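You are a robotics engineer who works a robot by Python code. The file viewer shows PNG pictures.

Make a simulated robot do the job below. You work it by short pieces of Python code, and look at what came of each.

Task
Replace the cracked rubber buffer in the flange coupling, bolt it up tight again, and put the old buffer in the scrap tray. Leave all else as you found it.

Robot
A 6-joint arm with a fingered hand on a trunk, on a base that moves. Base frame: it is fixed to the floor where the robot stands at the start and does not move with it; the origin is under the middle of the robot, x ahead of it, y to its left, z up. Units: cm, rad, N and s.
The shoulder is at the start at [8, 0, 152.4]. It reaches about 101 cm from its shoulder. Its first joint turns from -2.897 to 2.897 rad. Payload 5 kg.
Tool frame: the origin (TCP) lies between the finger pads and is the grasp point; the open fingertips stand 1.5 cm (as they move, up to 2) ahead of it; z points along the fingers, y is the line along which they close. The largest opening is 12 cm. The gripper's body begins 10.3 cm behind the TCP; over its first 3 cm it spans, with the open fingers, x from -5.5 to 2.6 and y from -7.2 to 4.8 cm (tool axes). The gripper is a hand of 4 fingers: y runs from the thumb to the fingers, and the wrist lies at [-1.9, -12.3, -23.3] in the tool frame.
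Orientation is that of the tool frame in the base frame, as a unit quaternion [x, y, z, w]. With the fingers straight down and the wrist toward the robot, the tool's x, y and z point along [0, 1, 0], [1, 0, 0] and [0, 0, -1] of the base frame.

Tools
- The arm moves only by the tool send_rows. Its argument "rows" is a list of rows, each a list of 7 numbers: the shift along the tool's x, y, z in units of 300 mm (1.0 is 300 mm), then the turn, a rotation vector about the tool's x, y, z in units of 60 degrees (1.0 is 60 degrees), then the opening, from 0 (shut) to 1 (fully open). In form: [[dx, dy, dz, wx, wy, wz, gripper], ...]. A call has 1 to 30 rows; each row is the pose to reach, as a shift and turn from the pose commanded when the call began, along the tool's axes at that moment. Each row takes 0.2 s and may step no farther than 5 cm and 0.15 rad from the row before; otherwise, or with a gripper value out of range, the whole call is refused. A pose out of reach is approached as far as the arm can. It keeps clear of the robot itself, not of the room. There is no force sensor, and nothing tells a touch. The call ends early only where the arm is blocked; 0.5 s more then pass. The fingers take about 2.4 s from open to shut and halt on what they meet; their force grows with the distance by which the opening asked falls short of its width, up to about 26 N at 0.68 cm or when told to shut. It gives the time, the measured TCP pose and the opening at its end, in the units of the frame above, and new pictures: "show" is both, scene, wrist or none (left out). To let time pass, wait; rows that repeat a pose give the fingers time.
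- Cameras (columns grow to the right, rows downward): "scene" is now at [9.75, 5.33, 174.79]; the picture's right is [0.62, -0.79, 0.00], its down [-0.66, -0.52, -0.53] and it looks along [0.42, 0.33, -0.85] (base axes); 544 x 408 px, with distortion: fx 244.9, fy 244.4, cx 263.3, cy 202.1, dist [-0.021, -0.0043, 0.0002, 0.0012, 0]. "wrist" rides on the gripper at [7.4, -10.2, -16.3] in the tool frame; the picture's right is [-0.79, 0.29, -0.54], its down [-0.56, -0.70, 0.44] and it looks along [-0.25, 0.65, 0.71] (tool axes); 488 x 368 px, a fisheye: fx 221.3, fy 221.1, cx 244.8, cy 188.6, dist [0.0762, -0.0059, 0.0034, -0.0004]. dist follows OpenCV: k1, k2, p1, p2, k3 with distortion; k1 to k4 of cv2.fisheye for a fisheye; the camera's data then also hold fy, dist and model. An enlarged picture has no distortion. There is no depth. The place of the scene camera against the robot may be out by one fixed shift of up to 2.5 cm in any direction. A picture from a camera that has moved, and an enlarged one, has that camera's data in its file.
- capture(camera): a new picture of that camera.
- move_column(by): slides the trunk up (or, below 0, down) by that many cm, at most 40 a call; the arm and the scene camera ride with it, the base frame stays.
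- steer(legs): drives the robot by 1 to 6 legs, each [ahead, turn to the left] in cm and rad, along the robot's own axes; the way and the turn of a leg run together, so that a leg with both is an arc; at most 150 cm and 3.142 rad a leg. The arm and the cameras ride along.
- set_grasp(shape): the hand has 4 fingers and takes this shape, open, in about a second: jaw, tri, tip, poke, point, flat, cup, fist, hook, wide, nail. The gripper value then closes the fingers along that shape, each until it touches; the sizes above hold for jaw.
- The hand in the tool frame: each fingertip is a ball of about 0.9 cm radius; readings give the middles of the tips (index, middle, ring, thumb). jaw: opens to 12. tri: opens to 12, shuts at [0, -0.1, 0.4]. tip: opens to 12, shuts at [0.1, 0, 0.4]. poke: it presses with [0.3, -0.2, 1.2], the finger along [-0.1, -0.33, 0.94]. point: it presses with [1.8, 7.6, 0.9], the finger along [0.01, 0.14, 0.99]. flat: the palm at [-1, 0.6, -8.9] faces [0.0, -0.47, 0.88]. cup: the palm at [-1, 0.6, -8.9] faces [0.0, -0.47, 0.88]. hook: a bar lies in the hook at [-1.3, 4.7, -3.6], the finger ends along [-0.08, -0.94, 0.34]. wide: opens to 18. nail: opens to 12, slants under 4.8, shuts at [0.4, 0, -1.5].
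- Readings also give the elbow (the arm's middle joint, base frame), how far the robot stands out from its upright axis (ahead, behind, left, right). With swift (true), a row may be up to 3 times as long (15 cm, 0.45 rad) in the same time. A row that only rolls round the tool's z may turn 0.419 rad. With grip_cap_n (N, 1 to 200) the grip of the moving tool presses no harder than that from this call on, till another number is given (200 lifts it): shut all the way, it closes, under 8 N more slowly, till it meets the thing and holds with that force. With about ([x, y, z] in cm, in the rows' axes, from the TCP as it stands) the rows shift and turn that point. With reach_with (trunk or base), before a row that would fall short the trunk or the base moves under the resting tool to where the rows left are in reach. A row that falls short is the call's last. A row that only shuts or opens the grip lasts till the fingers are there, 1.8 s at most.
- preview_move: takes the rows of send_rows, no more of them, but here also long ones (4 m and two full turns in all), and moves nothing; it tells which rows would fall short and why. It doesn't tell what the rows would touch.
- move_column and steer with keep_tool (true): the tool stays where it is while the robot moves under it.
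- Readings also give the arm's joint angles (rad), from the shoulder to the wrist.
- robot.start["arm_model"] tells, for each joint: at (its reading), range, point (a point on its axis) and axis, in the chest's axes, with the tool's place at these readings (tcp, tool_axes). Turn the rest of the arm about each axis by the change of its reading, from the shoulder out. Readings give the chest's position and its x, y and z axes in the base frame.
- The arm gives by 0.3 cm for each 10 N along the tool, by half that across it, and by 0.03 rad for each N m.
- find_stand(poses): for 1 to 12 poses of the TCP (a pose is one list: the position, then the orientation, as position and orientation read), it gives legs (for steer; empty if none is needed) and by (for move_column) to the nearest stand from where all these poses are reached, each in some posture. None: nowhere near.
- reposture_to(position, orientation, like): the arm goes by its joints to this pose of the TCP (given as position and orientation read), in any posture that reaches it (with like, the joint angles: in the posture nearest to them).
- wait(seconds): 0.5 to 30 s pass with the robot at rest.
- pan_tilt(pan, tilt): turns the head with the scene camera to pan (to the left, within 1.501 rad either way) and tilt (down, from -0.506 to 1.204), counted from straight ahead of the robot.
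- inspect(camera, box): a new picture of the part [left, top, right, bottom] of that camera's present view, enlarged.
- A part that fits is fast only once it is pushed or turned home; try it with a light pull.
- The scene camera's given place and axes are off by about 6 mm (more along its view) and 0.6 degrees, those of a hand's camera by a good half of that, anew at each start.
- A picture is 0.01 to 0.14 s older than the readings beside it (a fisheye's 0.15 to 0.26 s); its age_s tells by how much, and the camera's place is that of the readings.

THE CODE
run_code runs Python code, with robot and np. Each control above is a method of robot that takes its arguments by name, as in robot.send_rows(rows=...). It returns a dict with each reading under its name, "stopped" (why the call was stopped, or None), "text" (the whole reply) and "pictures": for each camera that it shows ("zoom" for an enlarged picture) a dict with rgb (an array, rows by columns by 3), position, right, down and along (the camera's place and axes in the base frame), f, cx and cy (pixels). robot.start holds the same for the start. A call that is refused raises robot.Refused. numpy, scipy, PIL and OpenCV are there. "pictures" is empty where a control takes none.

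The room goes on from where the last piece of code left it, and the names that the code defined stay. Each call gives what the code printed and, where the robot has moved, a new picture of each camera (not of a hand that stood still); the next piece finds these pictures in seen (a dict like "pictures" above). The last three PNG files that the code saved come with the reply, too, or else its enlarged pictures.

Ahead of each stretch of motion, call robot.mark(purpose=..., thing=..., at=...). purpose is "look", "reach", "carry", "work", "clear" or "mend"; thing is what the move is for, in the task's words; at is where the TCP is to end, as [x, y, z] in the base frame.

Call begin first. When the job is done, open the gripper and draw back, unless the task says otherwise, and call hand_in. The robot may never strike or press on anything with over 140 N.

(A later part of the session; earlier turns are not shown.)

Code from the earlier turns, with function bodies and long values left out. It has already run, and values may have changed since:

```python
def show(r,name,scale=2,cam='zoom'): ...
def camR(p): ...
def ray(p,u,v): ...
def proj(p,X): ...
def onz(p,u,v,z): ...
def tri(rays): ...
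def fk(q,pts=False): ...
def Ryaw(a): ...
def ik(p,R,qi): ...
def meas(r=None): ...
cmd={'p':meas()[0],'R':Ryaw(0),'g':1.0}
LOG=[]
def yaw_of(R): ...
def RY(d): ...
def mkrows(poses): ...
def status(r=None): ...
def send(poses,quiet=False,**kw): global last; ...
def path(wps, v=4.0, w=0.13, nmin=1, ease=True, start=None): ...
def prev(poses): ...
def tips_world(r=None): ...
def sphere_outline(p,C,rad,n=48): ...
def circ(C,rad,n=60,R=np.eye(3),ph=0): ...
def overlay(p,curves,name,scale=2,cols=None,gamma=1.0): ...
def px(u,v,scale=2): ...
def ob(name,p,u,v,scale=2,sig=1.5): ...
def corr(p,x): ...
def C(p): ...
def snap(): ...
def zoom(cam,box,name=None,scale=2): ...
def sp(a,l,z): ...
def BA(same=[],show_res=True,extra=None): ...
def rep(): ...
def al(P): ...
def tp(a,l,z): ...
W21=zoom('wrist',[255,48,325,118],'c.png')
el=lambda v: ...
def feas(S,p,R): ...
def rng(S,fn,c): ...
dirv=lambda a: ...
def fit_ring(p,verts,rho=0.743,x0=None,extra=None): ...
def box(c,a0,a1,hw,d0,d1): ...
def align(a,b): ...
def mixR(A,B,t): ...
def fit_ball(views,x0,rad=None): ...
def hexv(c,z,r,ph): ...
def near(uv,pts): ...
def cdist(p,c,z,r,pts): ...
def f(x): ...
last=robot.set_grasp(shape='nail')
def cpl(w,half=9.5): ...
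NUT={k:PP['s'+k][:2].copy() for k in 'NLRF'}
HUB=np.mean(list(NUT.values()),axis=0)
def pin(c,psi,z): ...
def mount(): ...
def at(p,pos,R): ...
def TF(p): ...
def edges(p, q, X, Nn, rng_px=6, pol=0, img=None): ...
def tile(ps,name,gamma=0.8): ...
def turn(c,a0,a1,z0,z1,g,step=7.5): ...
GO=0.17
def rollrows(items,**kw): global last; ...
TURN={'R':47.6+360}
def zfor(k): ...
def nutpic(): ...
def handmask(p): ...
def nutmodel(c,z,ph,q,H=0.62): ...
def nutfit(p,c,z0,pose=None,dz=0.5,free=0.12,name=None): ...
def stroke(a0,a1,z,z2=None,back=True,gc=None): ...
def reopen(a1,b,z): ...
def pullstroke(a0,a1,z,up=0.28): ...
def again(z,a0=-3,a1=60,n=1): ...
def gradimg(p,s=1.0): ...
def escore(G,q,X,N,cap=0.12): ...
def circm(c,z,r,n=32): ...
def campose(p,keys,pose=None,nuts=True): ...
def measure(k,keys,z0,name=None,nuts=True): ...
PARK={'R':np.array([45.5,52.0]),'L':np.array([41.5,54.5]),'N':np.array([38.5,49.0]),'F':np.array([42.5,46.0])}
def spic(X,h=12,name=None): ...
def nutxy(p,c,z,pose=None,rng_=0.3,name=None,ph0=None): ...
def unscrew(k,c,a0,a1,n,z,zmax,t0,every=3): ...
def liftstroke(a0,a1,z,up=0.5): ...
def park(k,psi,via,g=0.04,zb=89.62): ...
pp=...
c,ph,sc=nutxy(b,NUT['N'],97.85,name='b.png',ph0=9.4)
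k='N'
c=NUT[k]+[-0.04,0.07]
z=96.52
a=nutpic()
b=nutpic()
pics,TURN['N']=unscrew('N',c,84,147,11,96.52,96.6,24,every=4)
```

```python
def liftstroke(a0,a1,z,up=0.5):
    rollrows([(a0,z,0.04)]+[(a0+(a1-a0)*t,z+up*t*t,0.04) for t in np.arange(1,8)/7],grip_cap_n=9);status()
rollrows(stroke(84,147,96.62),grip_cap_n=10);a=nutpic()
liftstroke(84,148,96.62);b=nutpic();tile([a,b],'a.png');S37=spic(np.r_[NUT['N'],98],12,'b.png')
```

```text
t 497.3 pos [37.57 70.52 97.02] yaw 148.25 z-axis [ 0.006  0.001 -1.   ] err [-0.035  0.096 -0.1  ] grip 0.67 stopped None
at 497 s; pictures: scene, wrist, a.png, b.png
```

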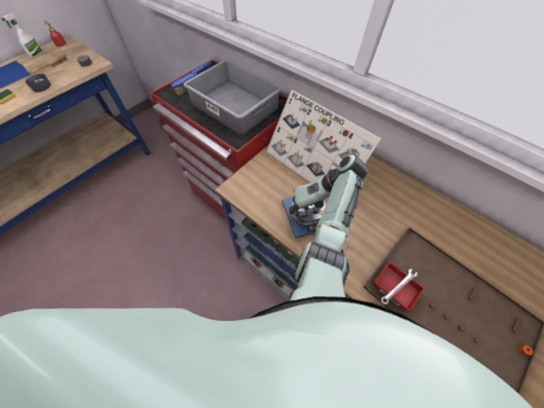

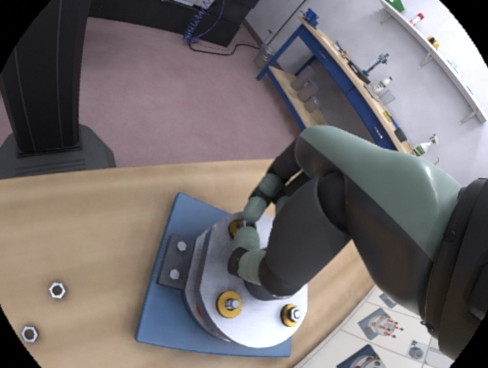

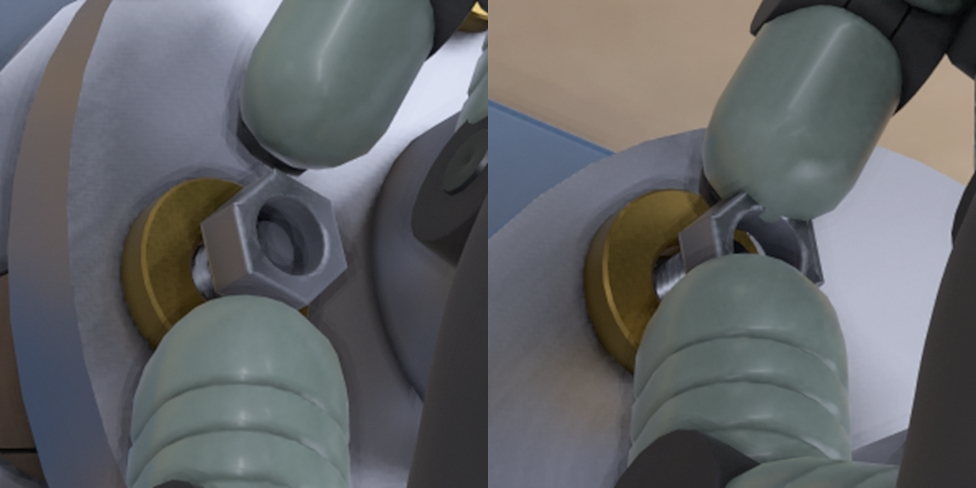

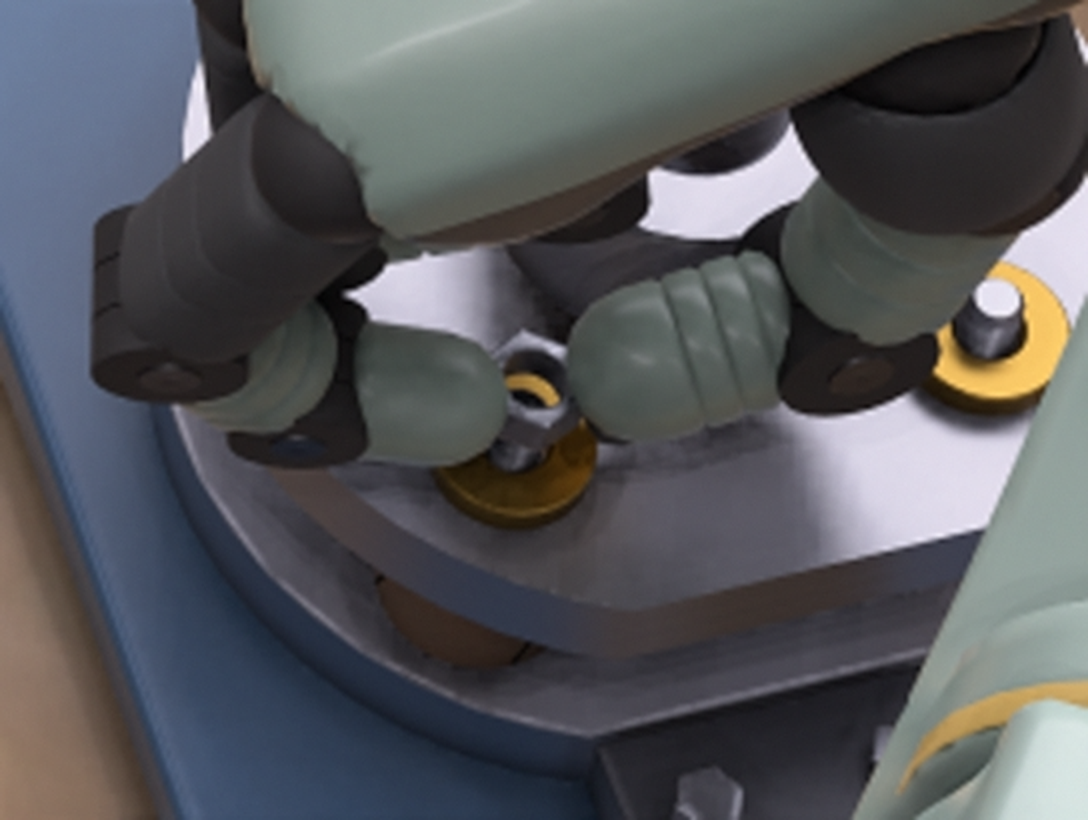

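```python
robot.mark(purpose='carry',thing='near nut',at=list(pin(PARK['N'],95,89.65)))
a=park('N',95,[(cmd['p']+[0,-0.1,1.3],146,0.04),(pin([37,64],130,99.3),130,0.04)])
pp=path([(pin(PARK['N'],95,92),95,GO),(pin([43,60],85,99.5),85,GO),(pin(NUT['F']+[0.5,-2],77,100.5),77,GO),(pin(NUT['F'],76,99.2),76,GO),(pin(NUT['F'],76,97.4),76,GO)],v=3)
prev(pp+[(pin(NUT['F'],y,z),RY(y),GO) for y,z in((76,96.5),(100,96.5),(120,96.5),(130,96.5),(136,96.5),(140,96.5),(143,96.5),(146,96.5))])
tile([a],'a.png')
```

```text
t 501.9 pos [38.89 48.92 89.63] yaw 95.16 z-axis [ 0.004 -0.004 -1.   ] err [ 0.046 -0.16   0.01 ] grip 2.23 stopped None
21 would fall short: row 20, 21 (row 20: the arm is stretched; short by 0.2 cm and 0.052 rad; the last pose is in reach with the trunk moved by -5.0 cm; with reach_with the robot looks for a place from which the rows are in reach)
fingertips at the last pose, as now bent (base frame): [[44.4, 75.0, 98.0], [47.3, 74.9, 102.2], [48.7, 76.5, 103.2], [47.9, 72.9, 98.2]]
at 502 s; pictures: scene, wrist, a.png
```

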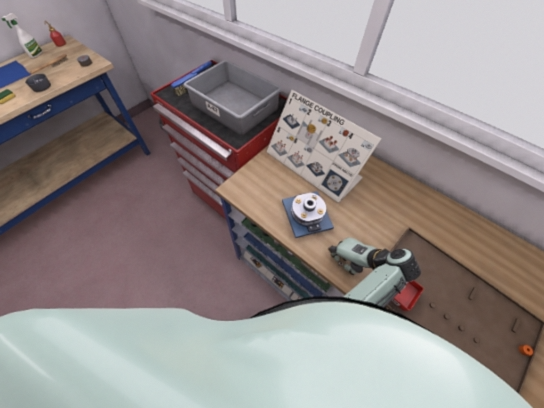

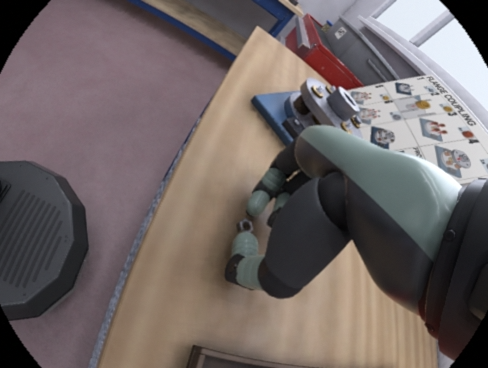

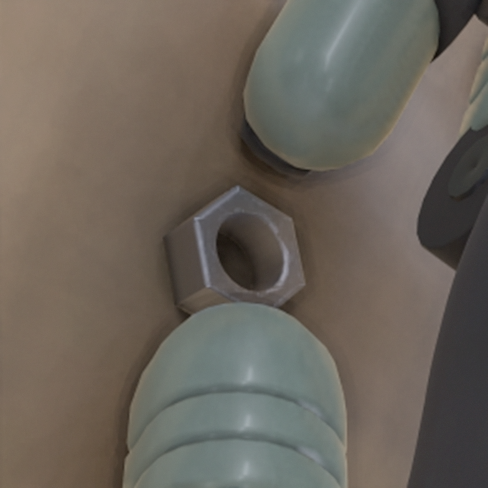

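```python
Sx=np.r_[np.array(last['chest position'])[:2]+8*np.array(last['chest axes'][0])[:2],0]
for zS in(155.9,153,152): print(zS,[(k,rng(Sx+[0,0,zS],lambda y:(pin(NUT[k],y,96.6),RY(y)),60)) for k in 'NF'])
robot.mark(purpose='reach',thing='far nut',at=list(pin(NUT['F'],76,96.5)))
r=send(pp[:3]);p_before=meas()[0]
last=robot.move_column(by=-3.0,keep_tool=True);status()
r=send(pp[3:]);w=rep();b=nutpic()
c,ph,sc=nutxy(b,NUT['F'],97.85,name='b.png',ph0=9.4);print(c-NUT['F'],ph,sc)
```

```text
155.9 [('N', (-66, 170)), ('F', (-78, 134))]
153 [('N', (-56, 150)), ('F', (-86, 142))]
152 [('N', (-54, 146)), ('F', (-90, 146))]
t 503.1 pos [40.15 51.55 95.9 ] yaw 92.52 z-axis [ 0.01  -0.006 -1.   ] err [ 0.159 -0.144 -0.01 ] grip 2.16 stopped None
t 504.3 pos [40.19 51.5  95.92] yaw 92.52 z-axis [ 0.006 -0.004 -1.   ] err [ 0.199 -0.194  0.01 ] grip 2.16 stopped None
t 506.7 pos [46.58 73.92 97.44] yaw 76.33 z-axis [ 0.004 -0.002 -1.   ] err [0.176 0.022 0.04 ] grip 2.16 stopped None
tips [[0.42, 1.93, -1.49], [-1.06, -0.49, -5.62], [-3.25, -0.74, -6.61], [0.31, -2.07, -1.64]] cam-derived [46.361 73.857 97.25 ]
[-0.08   0.232] 10.5 4.51
at 507 s; pictures: scene, wrist, b.png
```

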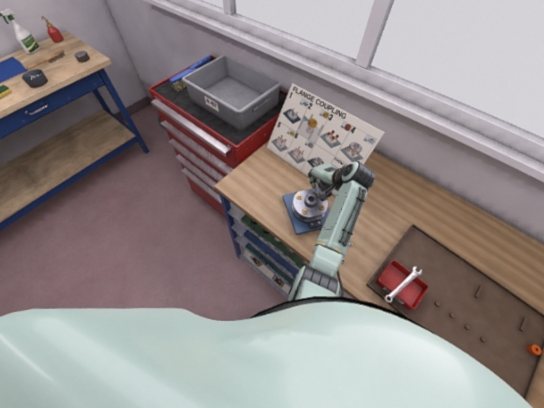

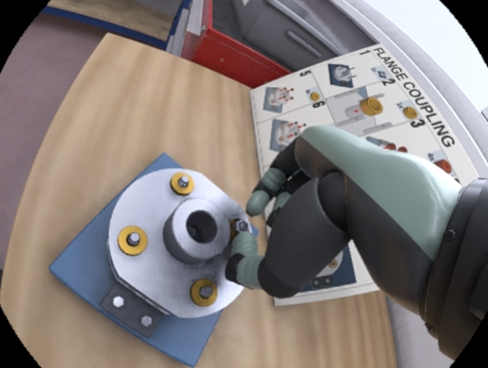

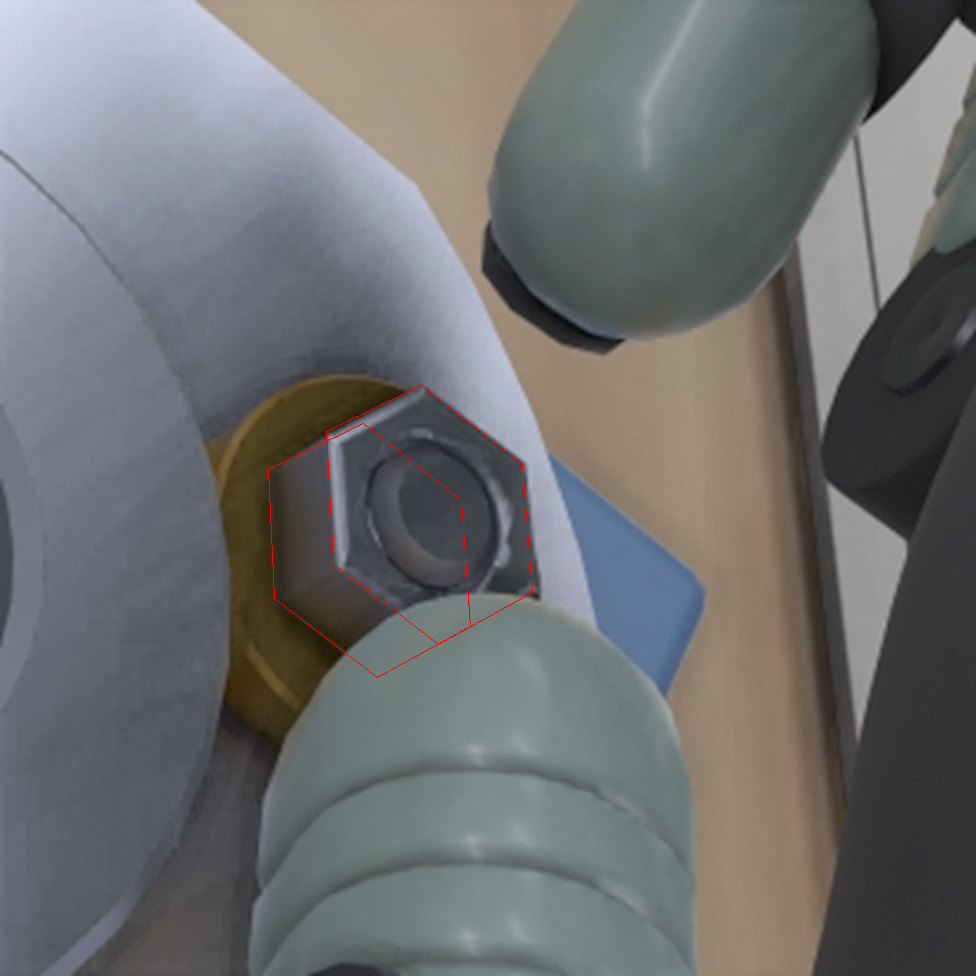

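```python
k='F';c=NUT[k]+[-0.1,0.17];z=96.55
r=send([(pin(c,76,96.9),RY(76),GO),(pin(c,76,z),RY(76),GO)]);a0_=nutpic()
robot.mark(purpose='work',thing='far nut (unscrew)',at=list(pin(c,139,z)))
rollrows([(76,z,0.0)]+[(76+63*t,z,0.) for t in np.arange(1,8)/7],grip_cap_n=20);status();a=nutpic()
rollrows(reopen(139,76,z),grip_cap_n=10);status();b=nutpic();print(nutfit(b,c,97.9,dz=0.25))
tile([a0_,a,b],'a.png')
```

```text
t 507.6 pos [46.35 74.05 96.54] yaw 76.33 z-axis [ 0.004 -0.002 -1.   ] err [ 0.046 -0.018 -0.01 ] grip 2.16 stopped None
t 510.7 pos [46.2  74.31 96.7 ] yaw 139.29 z-axis [ 0.003 -0.001 -1.   ] err [ 0.056 -0.091  0.15 ] grip 0.53 stopped None
t 513.2 pos [46.45 73.98 96.41] yaw 75.75 z-axis [ 0.     0.002 -1.   ] err [ 0.146 -0.088 -0.14 ] grip 2.1 stopped None
(97.85, 13.0, -0.06, 6.5)
at 513 s; pictures: scene, wrist, a.png
```

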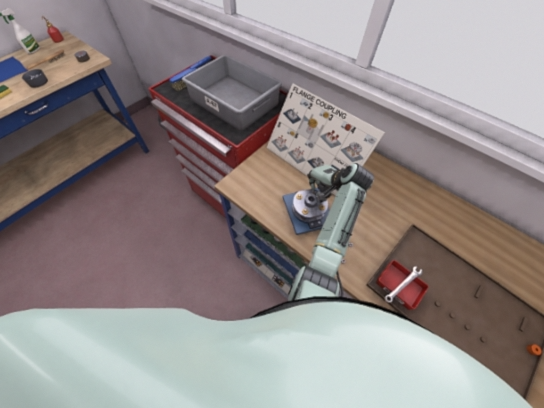

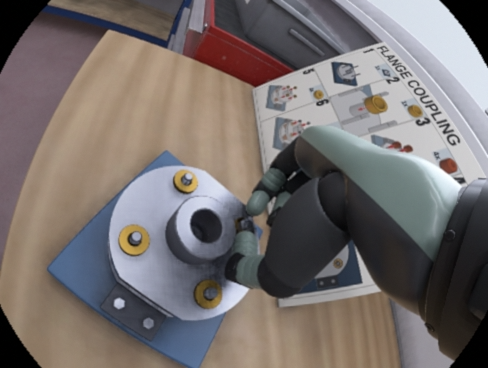

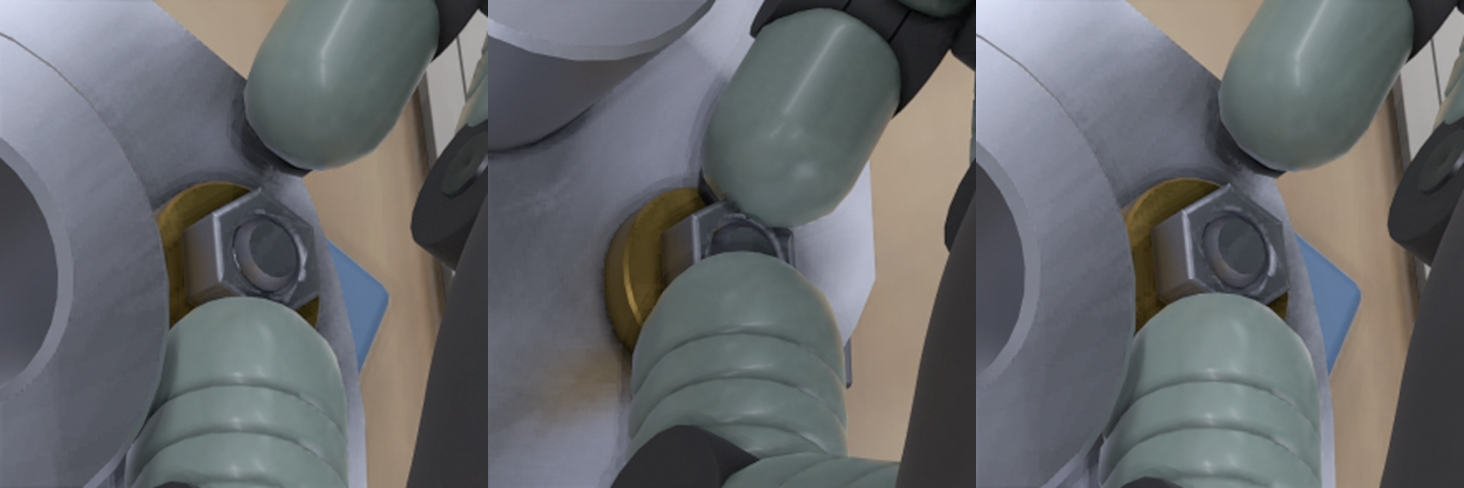

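```python
pics,TURN['F']=unscrew('F',c,77,140,3,96.55,96.62,63,every=3)
tile([b]+pics,'a.png')
```

```text
t 537.8 pos [46.57 73.88 96.45] yaw 76.79 z-axis [ 0.005 -0.007 -1.   ] err [ 0.265 -0.194 -0.136] grip 2.09 stopped None
turns 1.18 (98.1, 15.0, 0.02, 7.1)
at 538 s; pictures: scene, wrist, a.png
```

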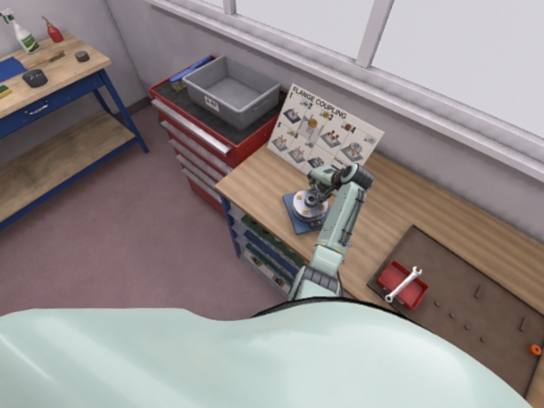

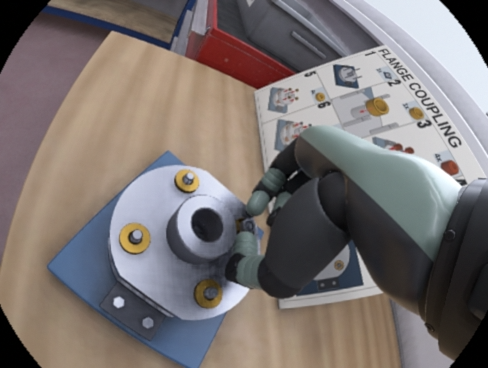

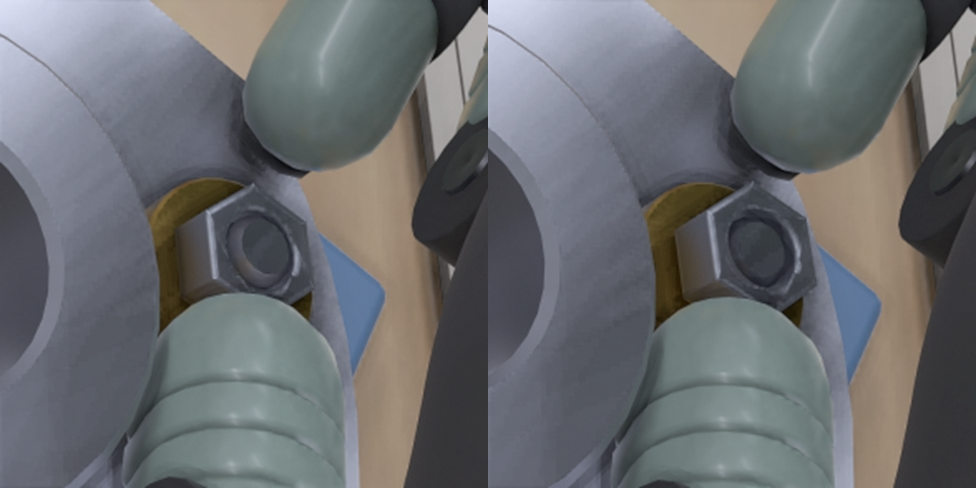

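```python
pics,TURN['F']=unscrew('F',c,77,140,8,96.59,96.66,TURN['F'],every=4)
tile(pics,'a.png')
```

```text
t 571.4 pos [46.38 73.98 96.55] yaw 76.79 z-axis [ 0.002 -0.    -1.   ] err [ 0.075 -0.094 -0.088] grip 2.24 stopped None
turns 2.51 (98.22, 17.0, 0.03, 6.8)
t 605.2 pos [46.41 74.05 96.64] yaw 76.79 z-axis [-0.002  0.002 -1.   ] err [ 0.105 -0.024 -0.02 ] grip 2.09 stopped None
turns 3.84 (98.47, 18.0, 0.01, 6.9)
at 605 s; pictures: scene, wrist, a.png
```

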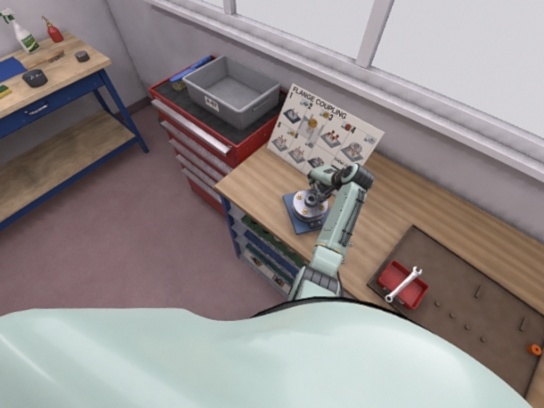

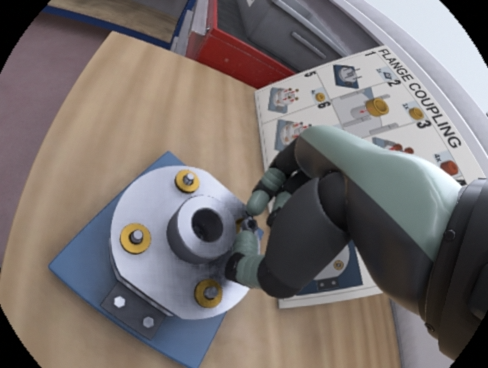

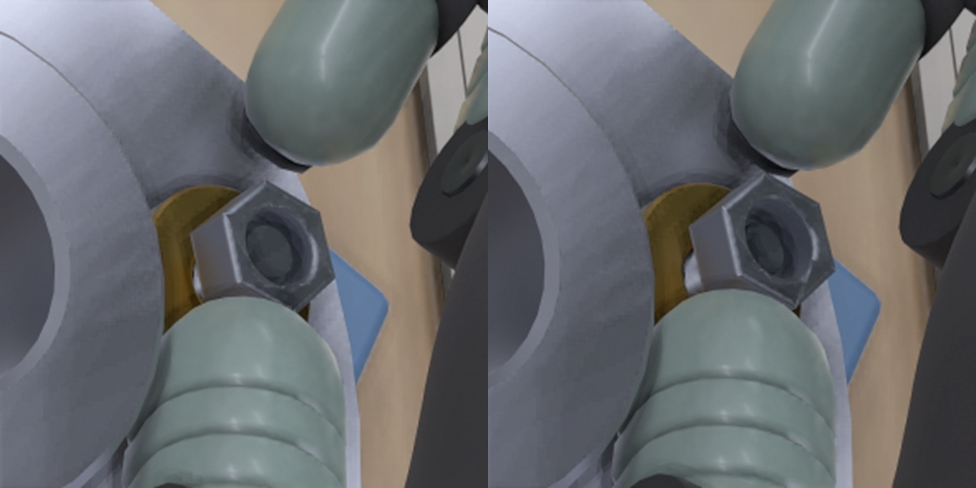

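```python
liftstroke(76,141,96.68);b=nutpic();tile([b],'a.png');S37=spic(np.r_[NUT['F'],98],12,'b.png')
```

```text
t 607.3 pos [46.27 74.38 97.07] yaw 141.18 z-axis [ 0.006 -0.004 -1.   ] err [ 0.136 -0.028 -0.11 ] grip 0.82 stopped None
at 607 s; pictures: scene, wrist, a.png, b.png
```

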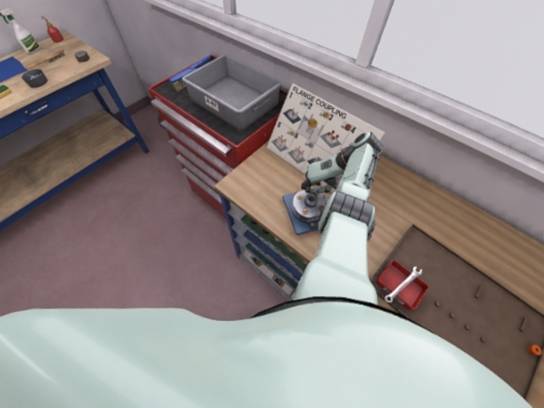

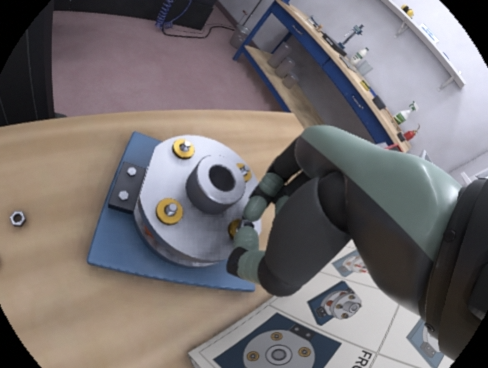

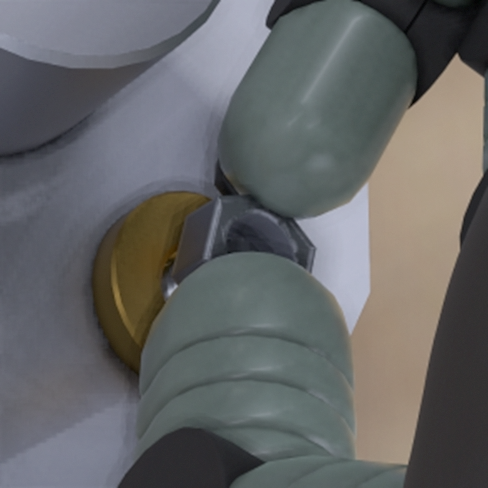

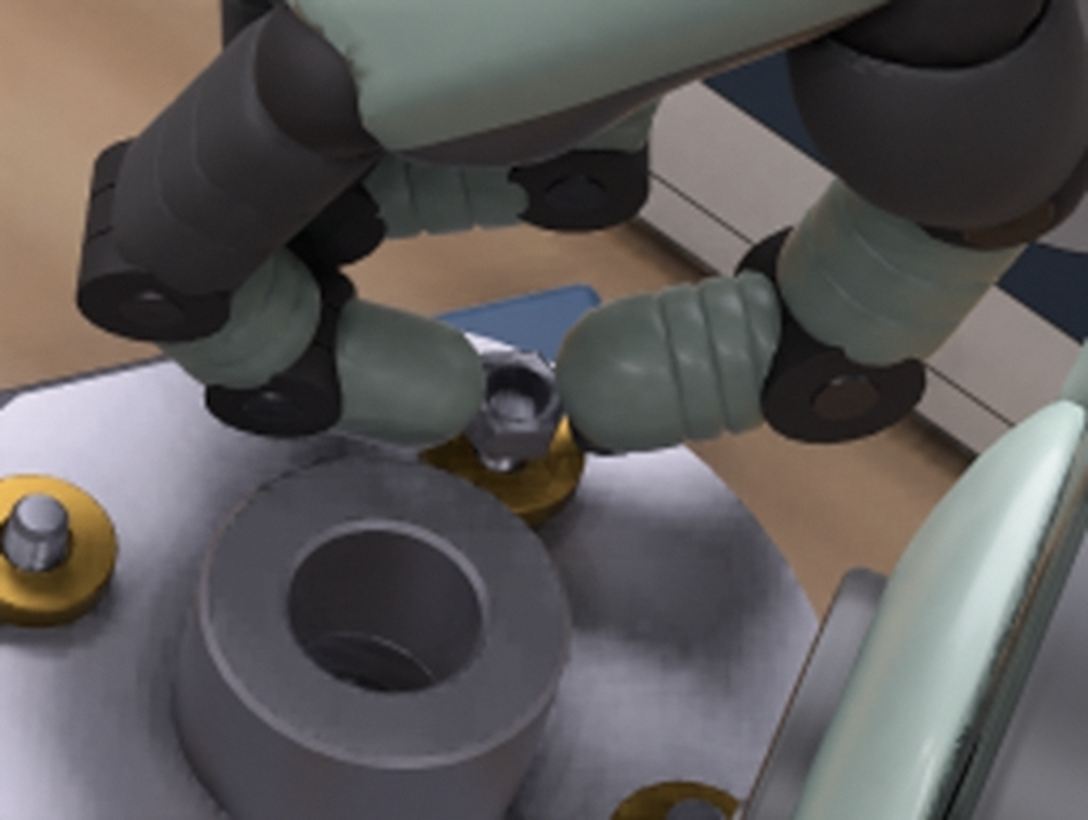

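```python
rollrows([(141,97.1,GO)]+[(141-63*t,96.65,GO) for t in(0.2,0.52,0.83,1)],grip_cap_n=10);a=nutpic();res_=nutfit(a,c,98.4,dz=0.25);print(res_)
tile([a],'a.png')
```

```text
(98.37, 57.0, 0.05, 7.0)
at 610 s; pictures: scene, wrist, a.png
```

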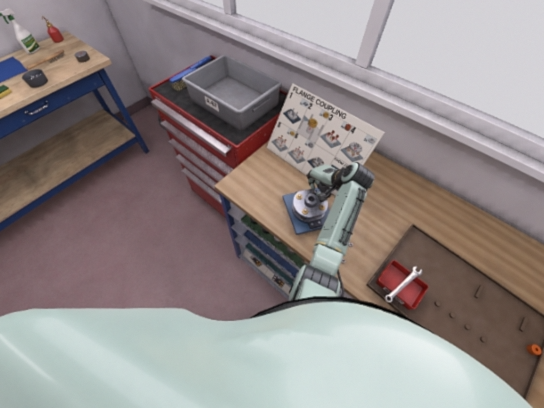

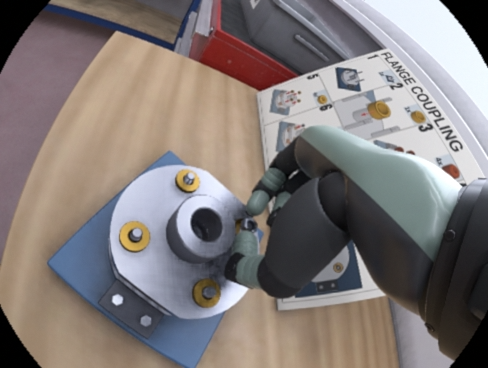

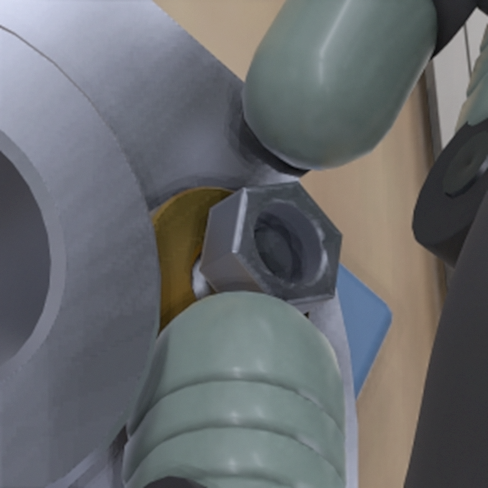

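```python
z=96.62
rollrows([(75,z,GO),(75,z,0.03)]+[(y,z+u,0.03) for y,u in((84,0),(96,0),(108,0),(119,0.05),(128,0.18),(135,0.36),(141,0.55))],grip_cap_n=10);status()
b=nutpic();tile([b],'a.png');S37=spic(np.r_[NUT['F'],98],12,'b.png')
```

```text
t 612.8 pos [46.29 74.29 97.07] yaw 141.08 z-axis [ 0.006 -0.004 -1.   ] err [ 0.156 -0.118 -0.1  ] grip 0.69 stopped None
at 613 s; pictures: scene, wrist, a.png, b.png
```

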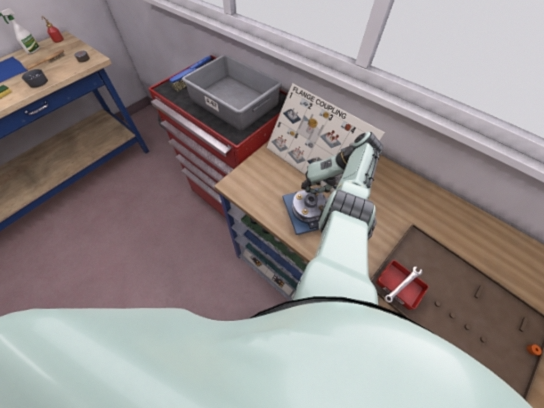

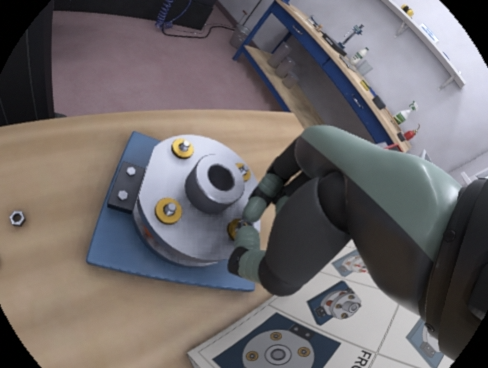

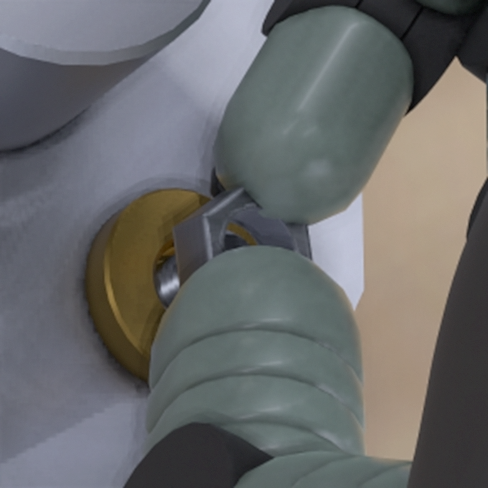

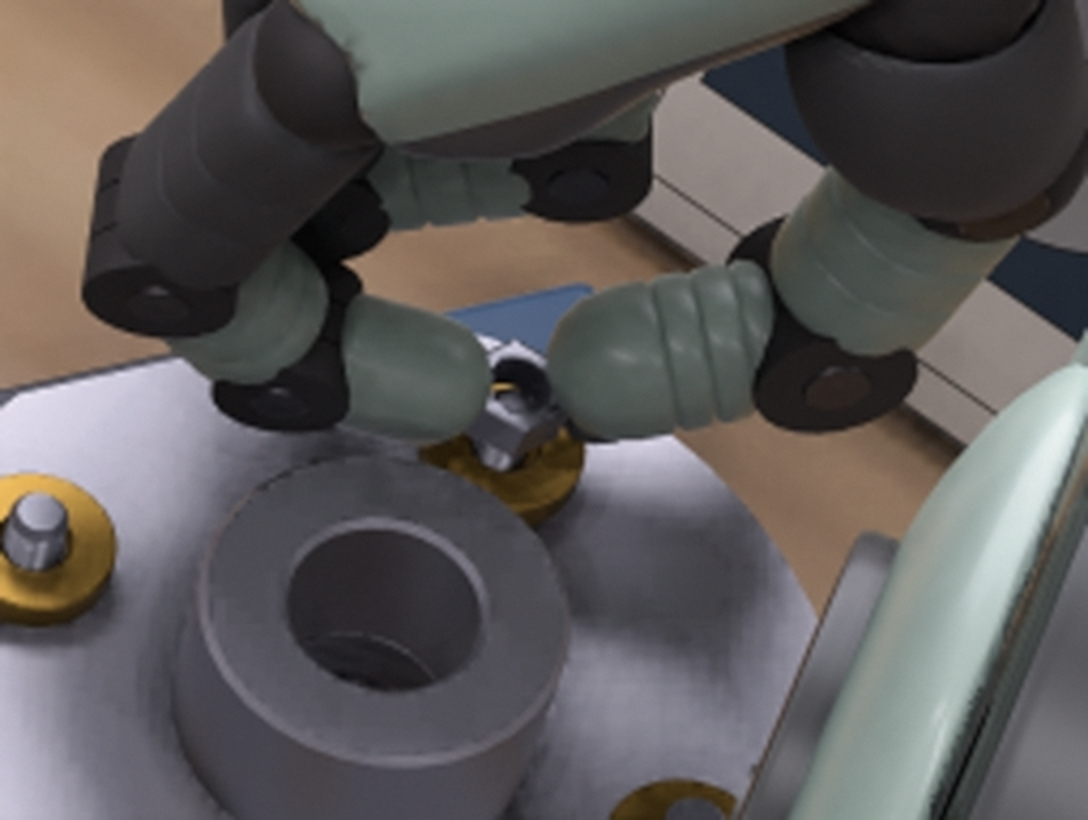

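```python
robot.mark(purpose='carry',thing='far nut',at=list(pin(PARK['F'],80,89.65)))
r=send([(pin(c,140,97.6),RY(140),0.03),(pin(c,137,98.3),RY(137),0.03),(pin(c+[0.2,-0.5],132,99.0),RY(132),0.03)]);b=nutpic();tile([b],'a.png');S37=spic(np.r_[NUT['F'],99],12,'b.png')
```

```text
t 613.9 pos [46.44 74.06 99.02] yaw 131.84 z-axis [ 0.  0. -1.] err [0.061 0.184 0.02 ] grip 0.51 stopped None
at 614 s; pictures: scene, wrist, a.png, b.png
```

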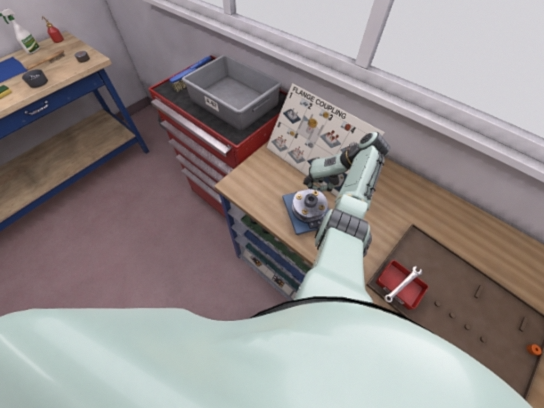

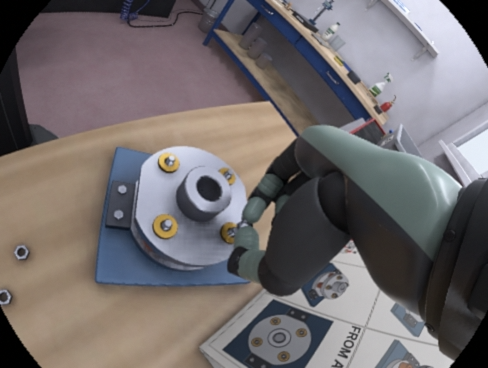

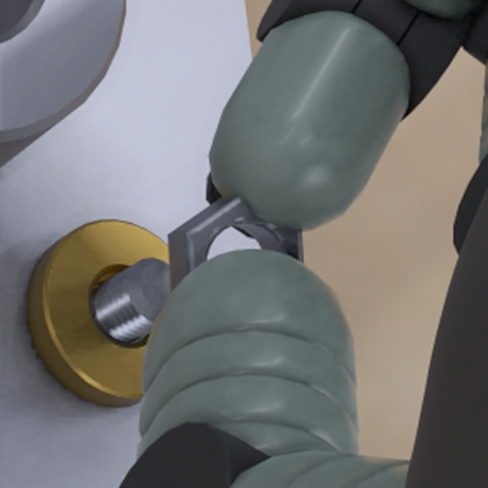

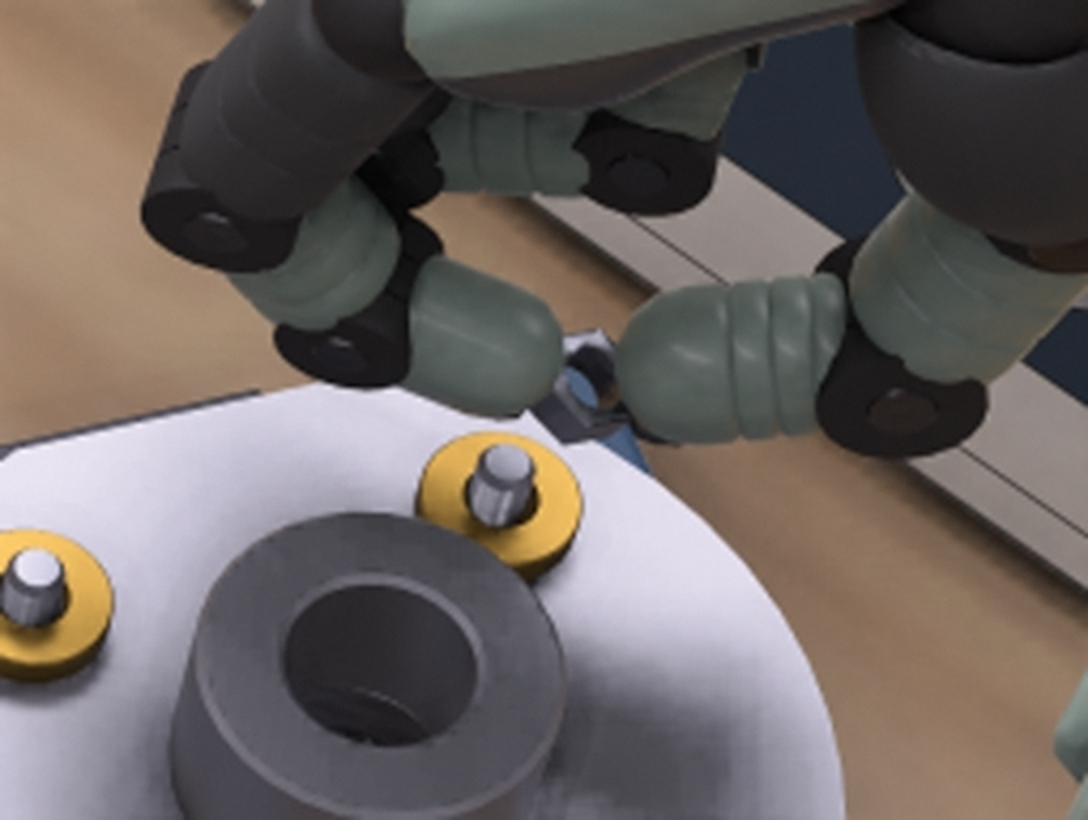

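```python
PARK['F']=np.array([43.5,46.3])
a=park('F',60,[(pin([46.5,66],110,100),110,0.03)],g=0.03)
tile([a],'a.png')
```

```text
t 618.9 pos [44.13 46.04 89.48] yaw 59.87 z-axis [ 0.005 -0.003 -1.   ] err [ 0.302 -0.128 -0.14 ] grip 2.24 stopped None
at 619 s; pictures: scene, wrist, a.png
```

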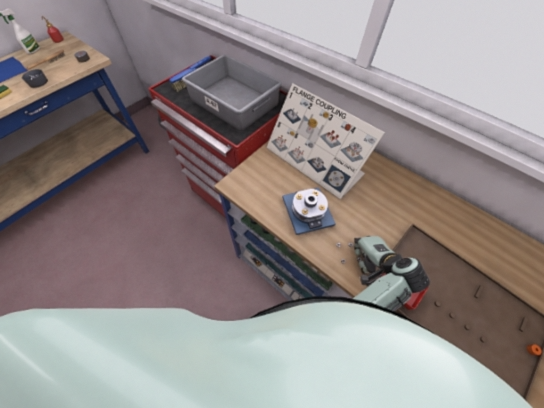

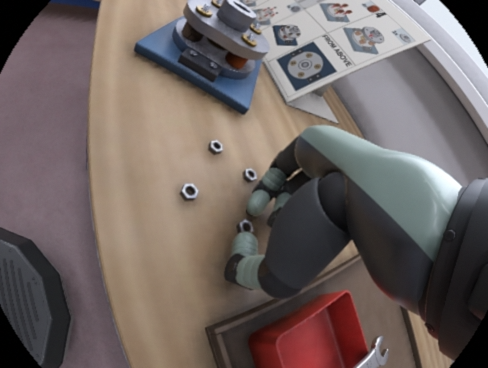

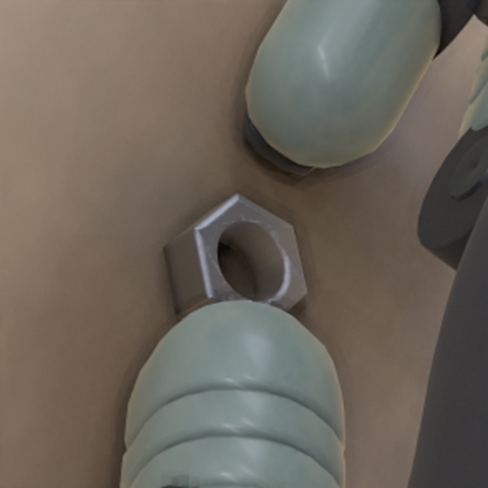

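```python
errs=[np.array(l['position']) for l in LOG[-1:]]
cmd['p']=cmd['p']+[0.14,-0.11,-0.06]
OFF=np.array([0.03,0.06])
pw=C(W21);X=onz(pw,*px(455,527),96.82);zs=np.arange(94.5,96,0.02);uv=proj(pw,np.c_[np.tile(X[:2],(len(zs),1)),zs]);print('flange bottom',zs[np.argmin(np.linalg.norm(uv-px(398,585),axis=1))])
H=HUB+OFF
robot.mark(purpose='reach',thing='top flange',at=[float(H[0]),float(H[1]),98.7])
r=send(path([(cmd['p']+[0,0.3,3],61,GO),(np.r_[H+[0.5,-9],102],67,0.4),(np.r_[H,103],69.6,0.6)],v=3.5))
last=robot.set_grasp(shape='tri');cmd['g']=1.0
r=send([(np.r_[H,z],RY(69.6),0.52) for z in(102.5,102,101.5,101,100.8)]+[(np.r_[H,100.8],RY(69.6),0.52)])
w=rep();Wc=cpl(w);ps=campose(Wc,'NLRF',nuts=False);print(ps[0]-cmd['p'])
overlay(at(Wc,*ps),[circ(np.r_[NUT[k],97.96],0.275) for k in 'NLRF']+[circ(np.r_[HUB,99.38],1.3),circ(np.r_[HUB,99.38],2.2)],'a.png')
S38=spic(np.r_[HUB,99],20,'b.png')
```

```text
flange bottom 95.4999999999998
t 621.6 pos [ 41.83  72.14 103.09] yaw 69.49 z-axis [ 0.004 -0.009 -1.   ] err [0.027 0.096 0.09 ] grip 6.77 stopped None
t 624.2 pos [ 41.86  72.11 100.79] yaw 69.49 z-axis [ 0.004 -0.009 -1.   ] err [ 0.057  0.066 -0.01 ] grip 6.4 stopped None
tips [[0.99, 4.0, 0.58], [-1.18, 4.03, 0.41], [-3.3, -0.82, -6.44], [0.01, -4.16, 0.37]] cam-derived [ 41.732  72.285 100.72 ]
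[ 0.012 -0.058 -0.073]
at 624 s; pictures: scene, wrist, a.png, b.png
```

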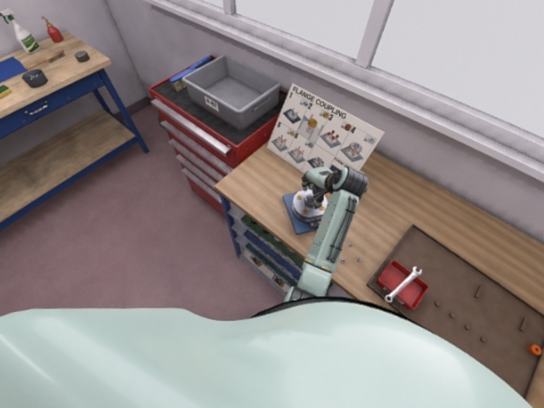

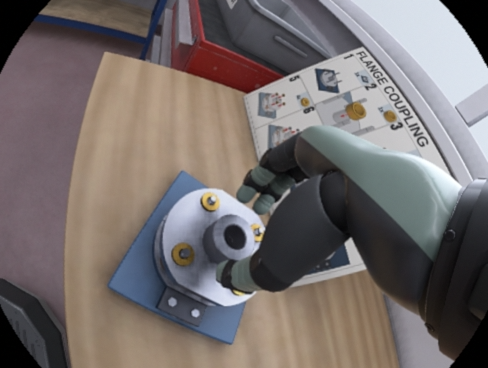

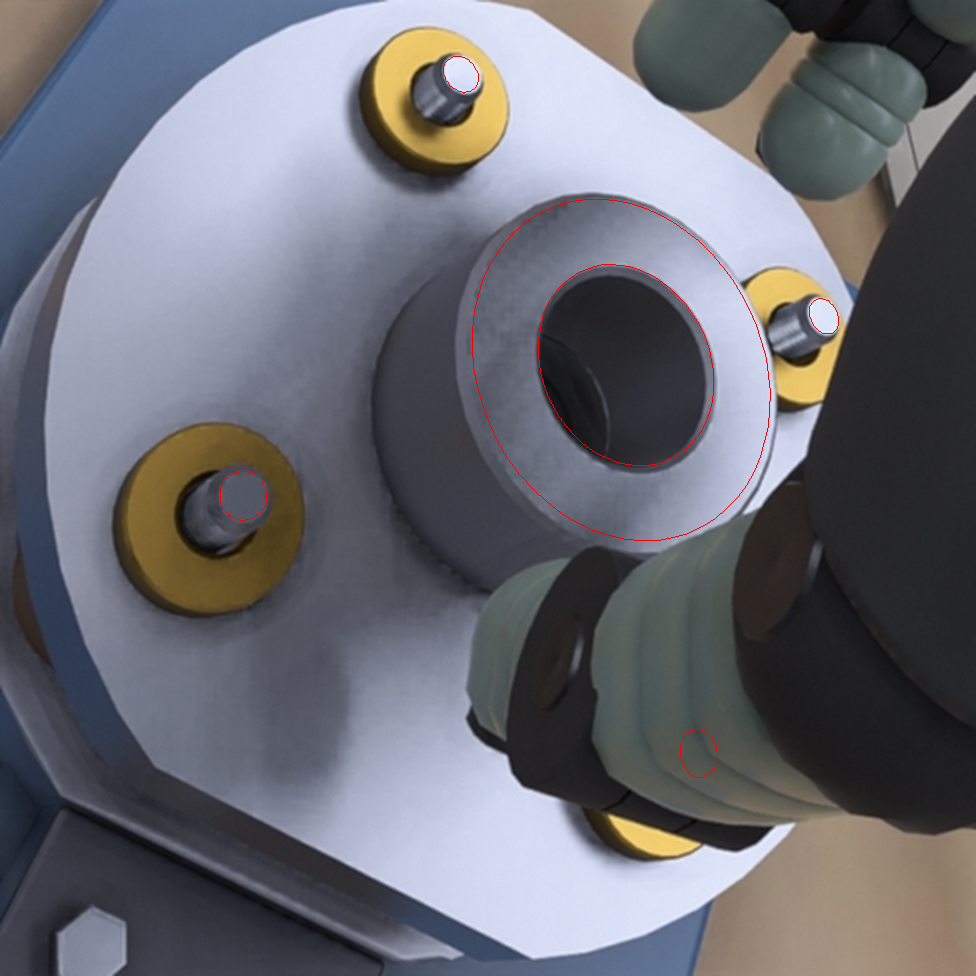

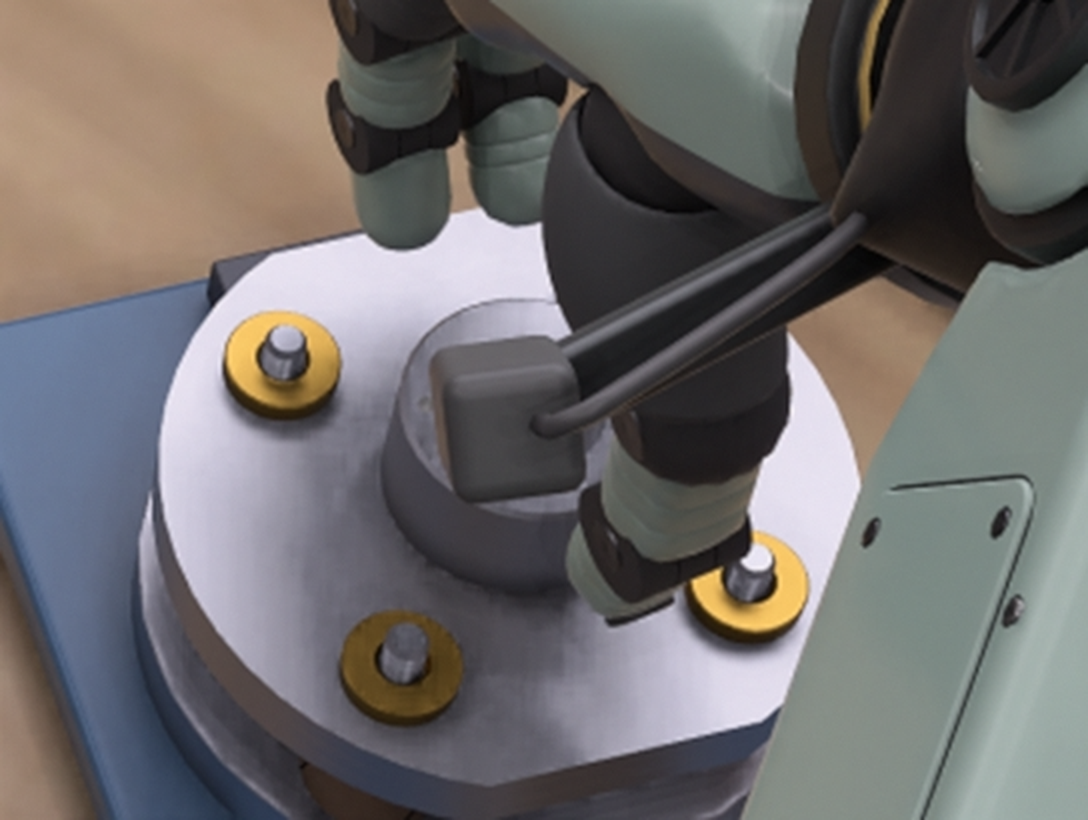

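```python
RF=RY(69.6);gF=np.r_[H,98.55]-0.08*RF[:,1]
r=send([(gF+[0,0,z],RF,0.52) for z in(1.4,0.6,0.15,0)]+[(gF,RF,0.0)],grip_cap_n=24)
w=rep();WF0=cpl(w);psF0=campose(WF0,'NLF',nuts=False);print(psF0[0]-cmd['p'])
overlay(at(WF0,*psF0),[circ(np.r_[NUT[k],97.96],0.275) for k in 'NLRF']+[circ(np.r_[HUB,99.38],1.3),circ(np.r_[HUB,99.38],2.2)],'a.png')
```

```text
t 626.9 pos [41.91 71.99 98.55] yaw 69.60 z-axis [ 0.003 -0.009 -1.   ] err [0.135 0.021 0.   ] grip 3.87 stopped None
tips [[1.15, 2.76, 0.47], [-1.16, 2.75, 0.46], [-3.3, -0.74, -7.08], [-0.01, -3.04, 0.3]] cam-derived [41.542 72.135 98.42 ]
[ 0.075 -0.16  -0.174]
at 627 s; pictures: scene, wrist, a.png
```

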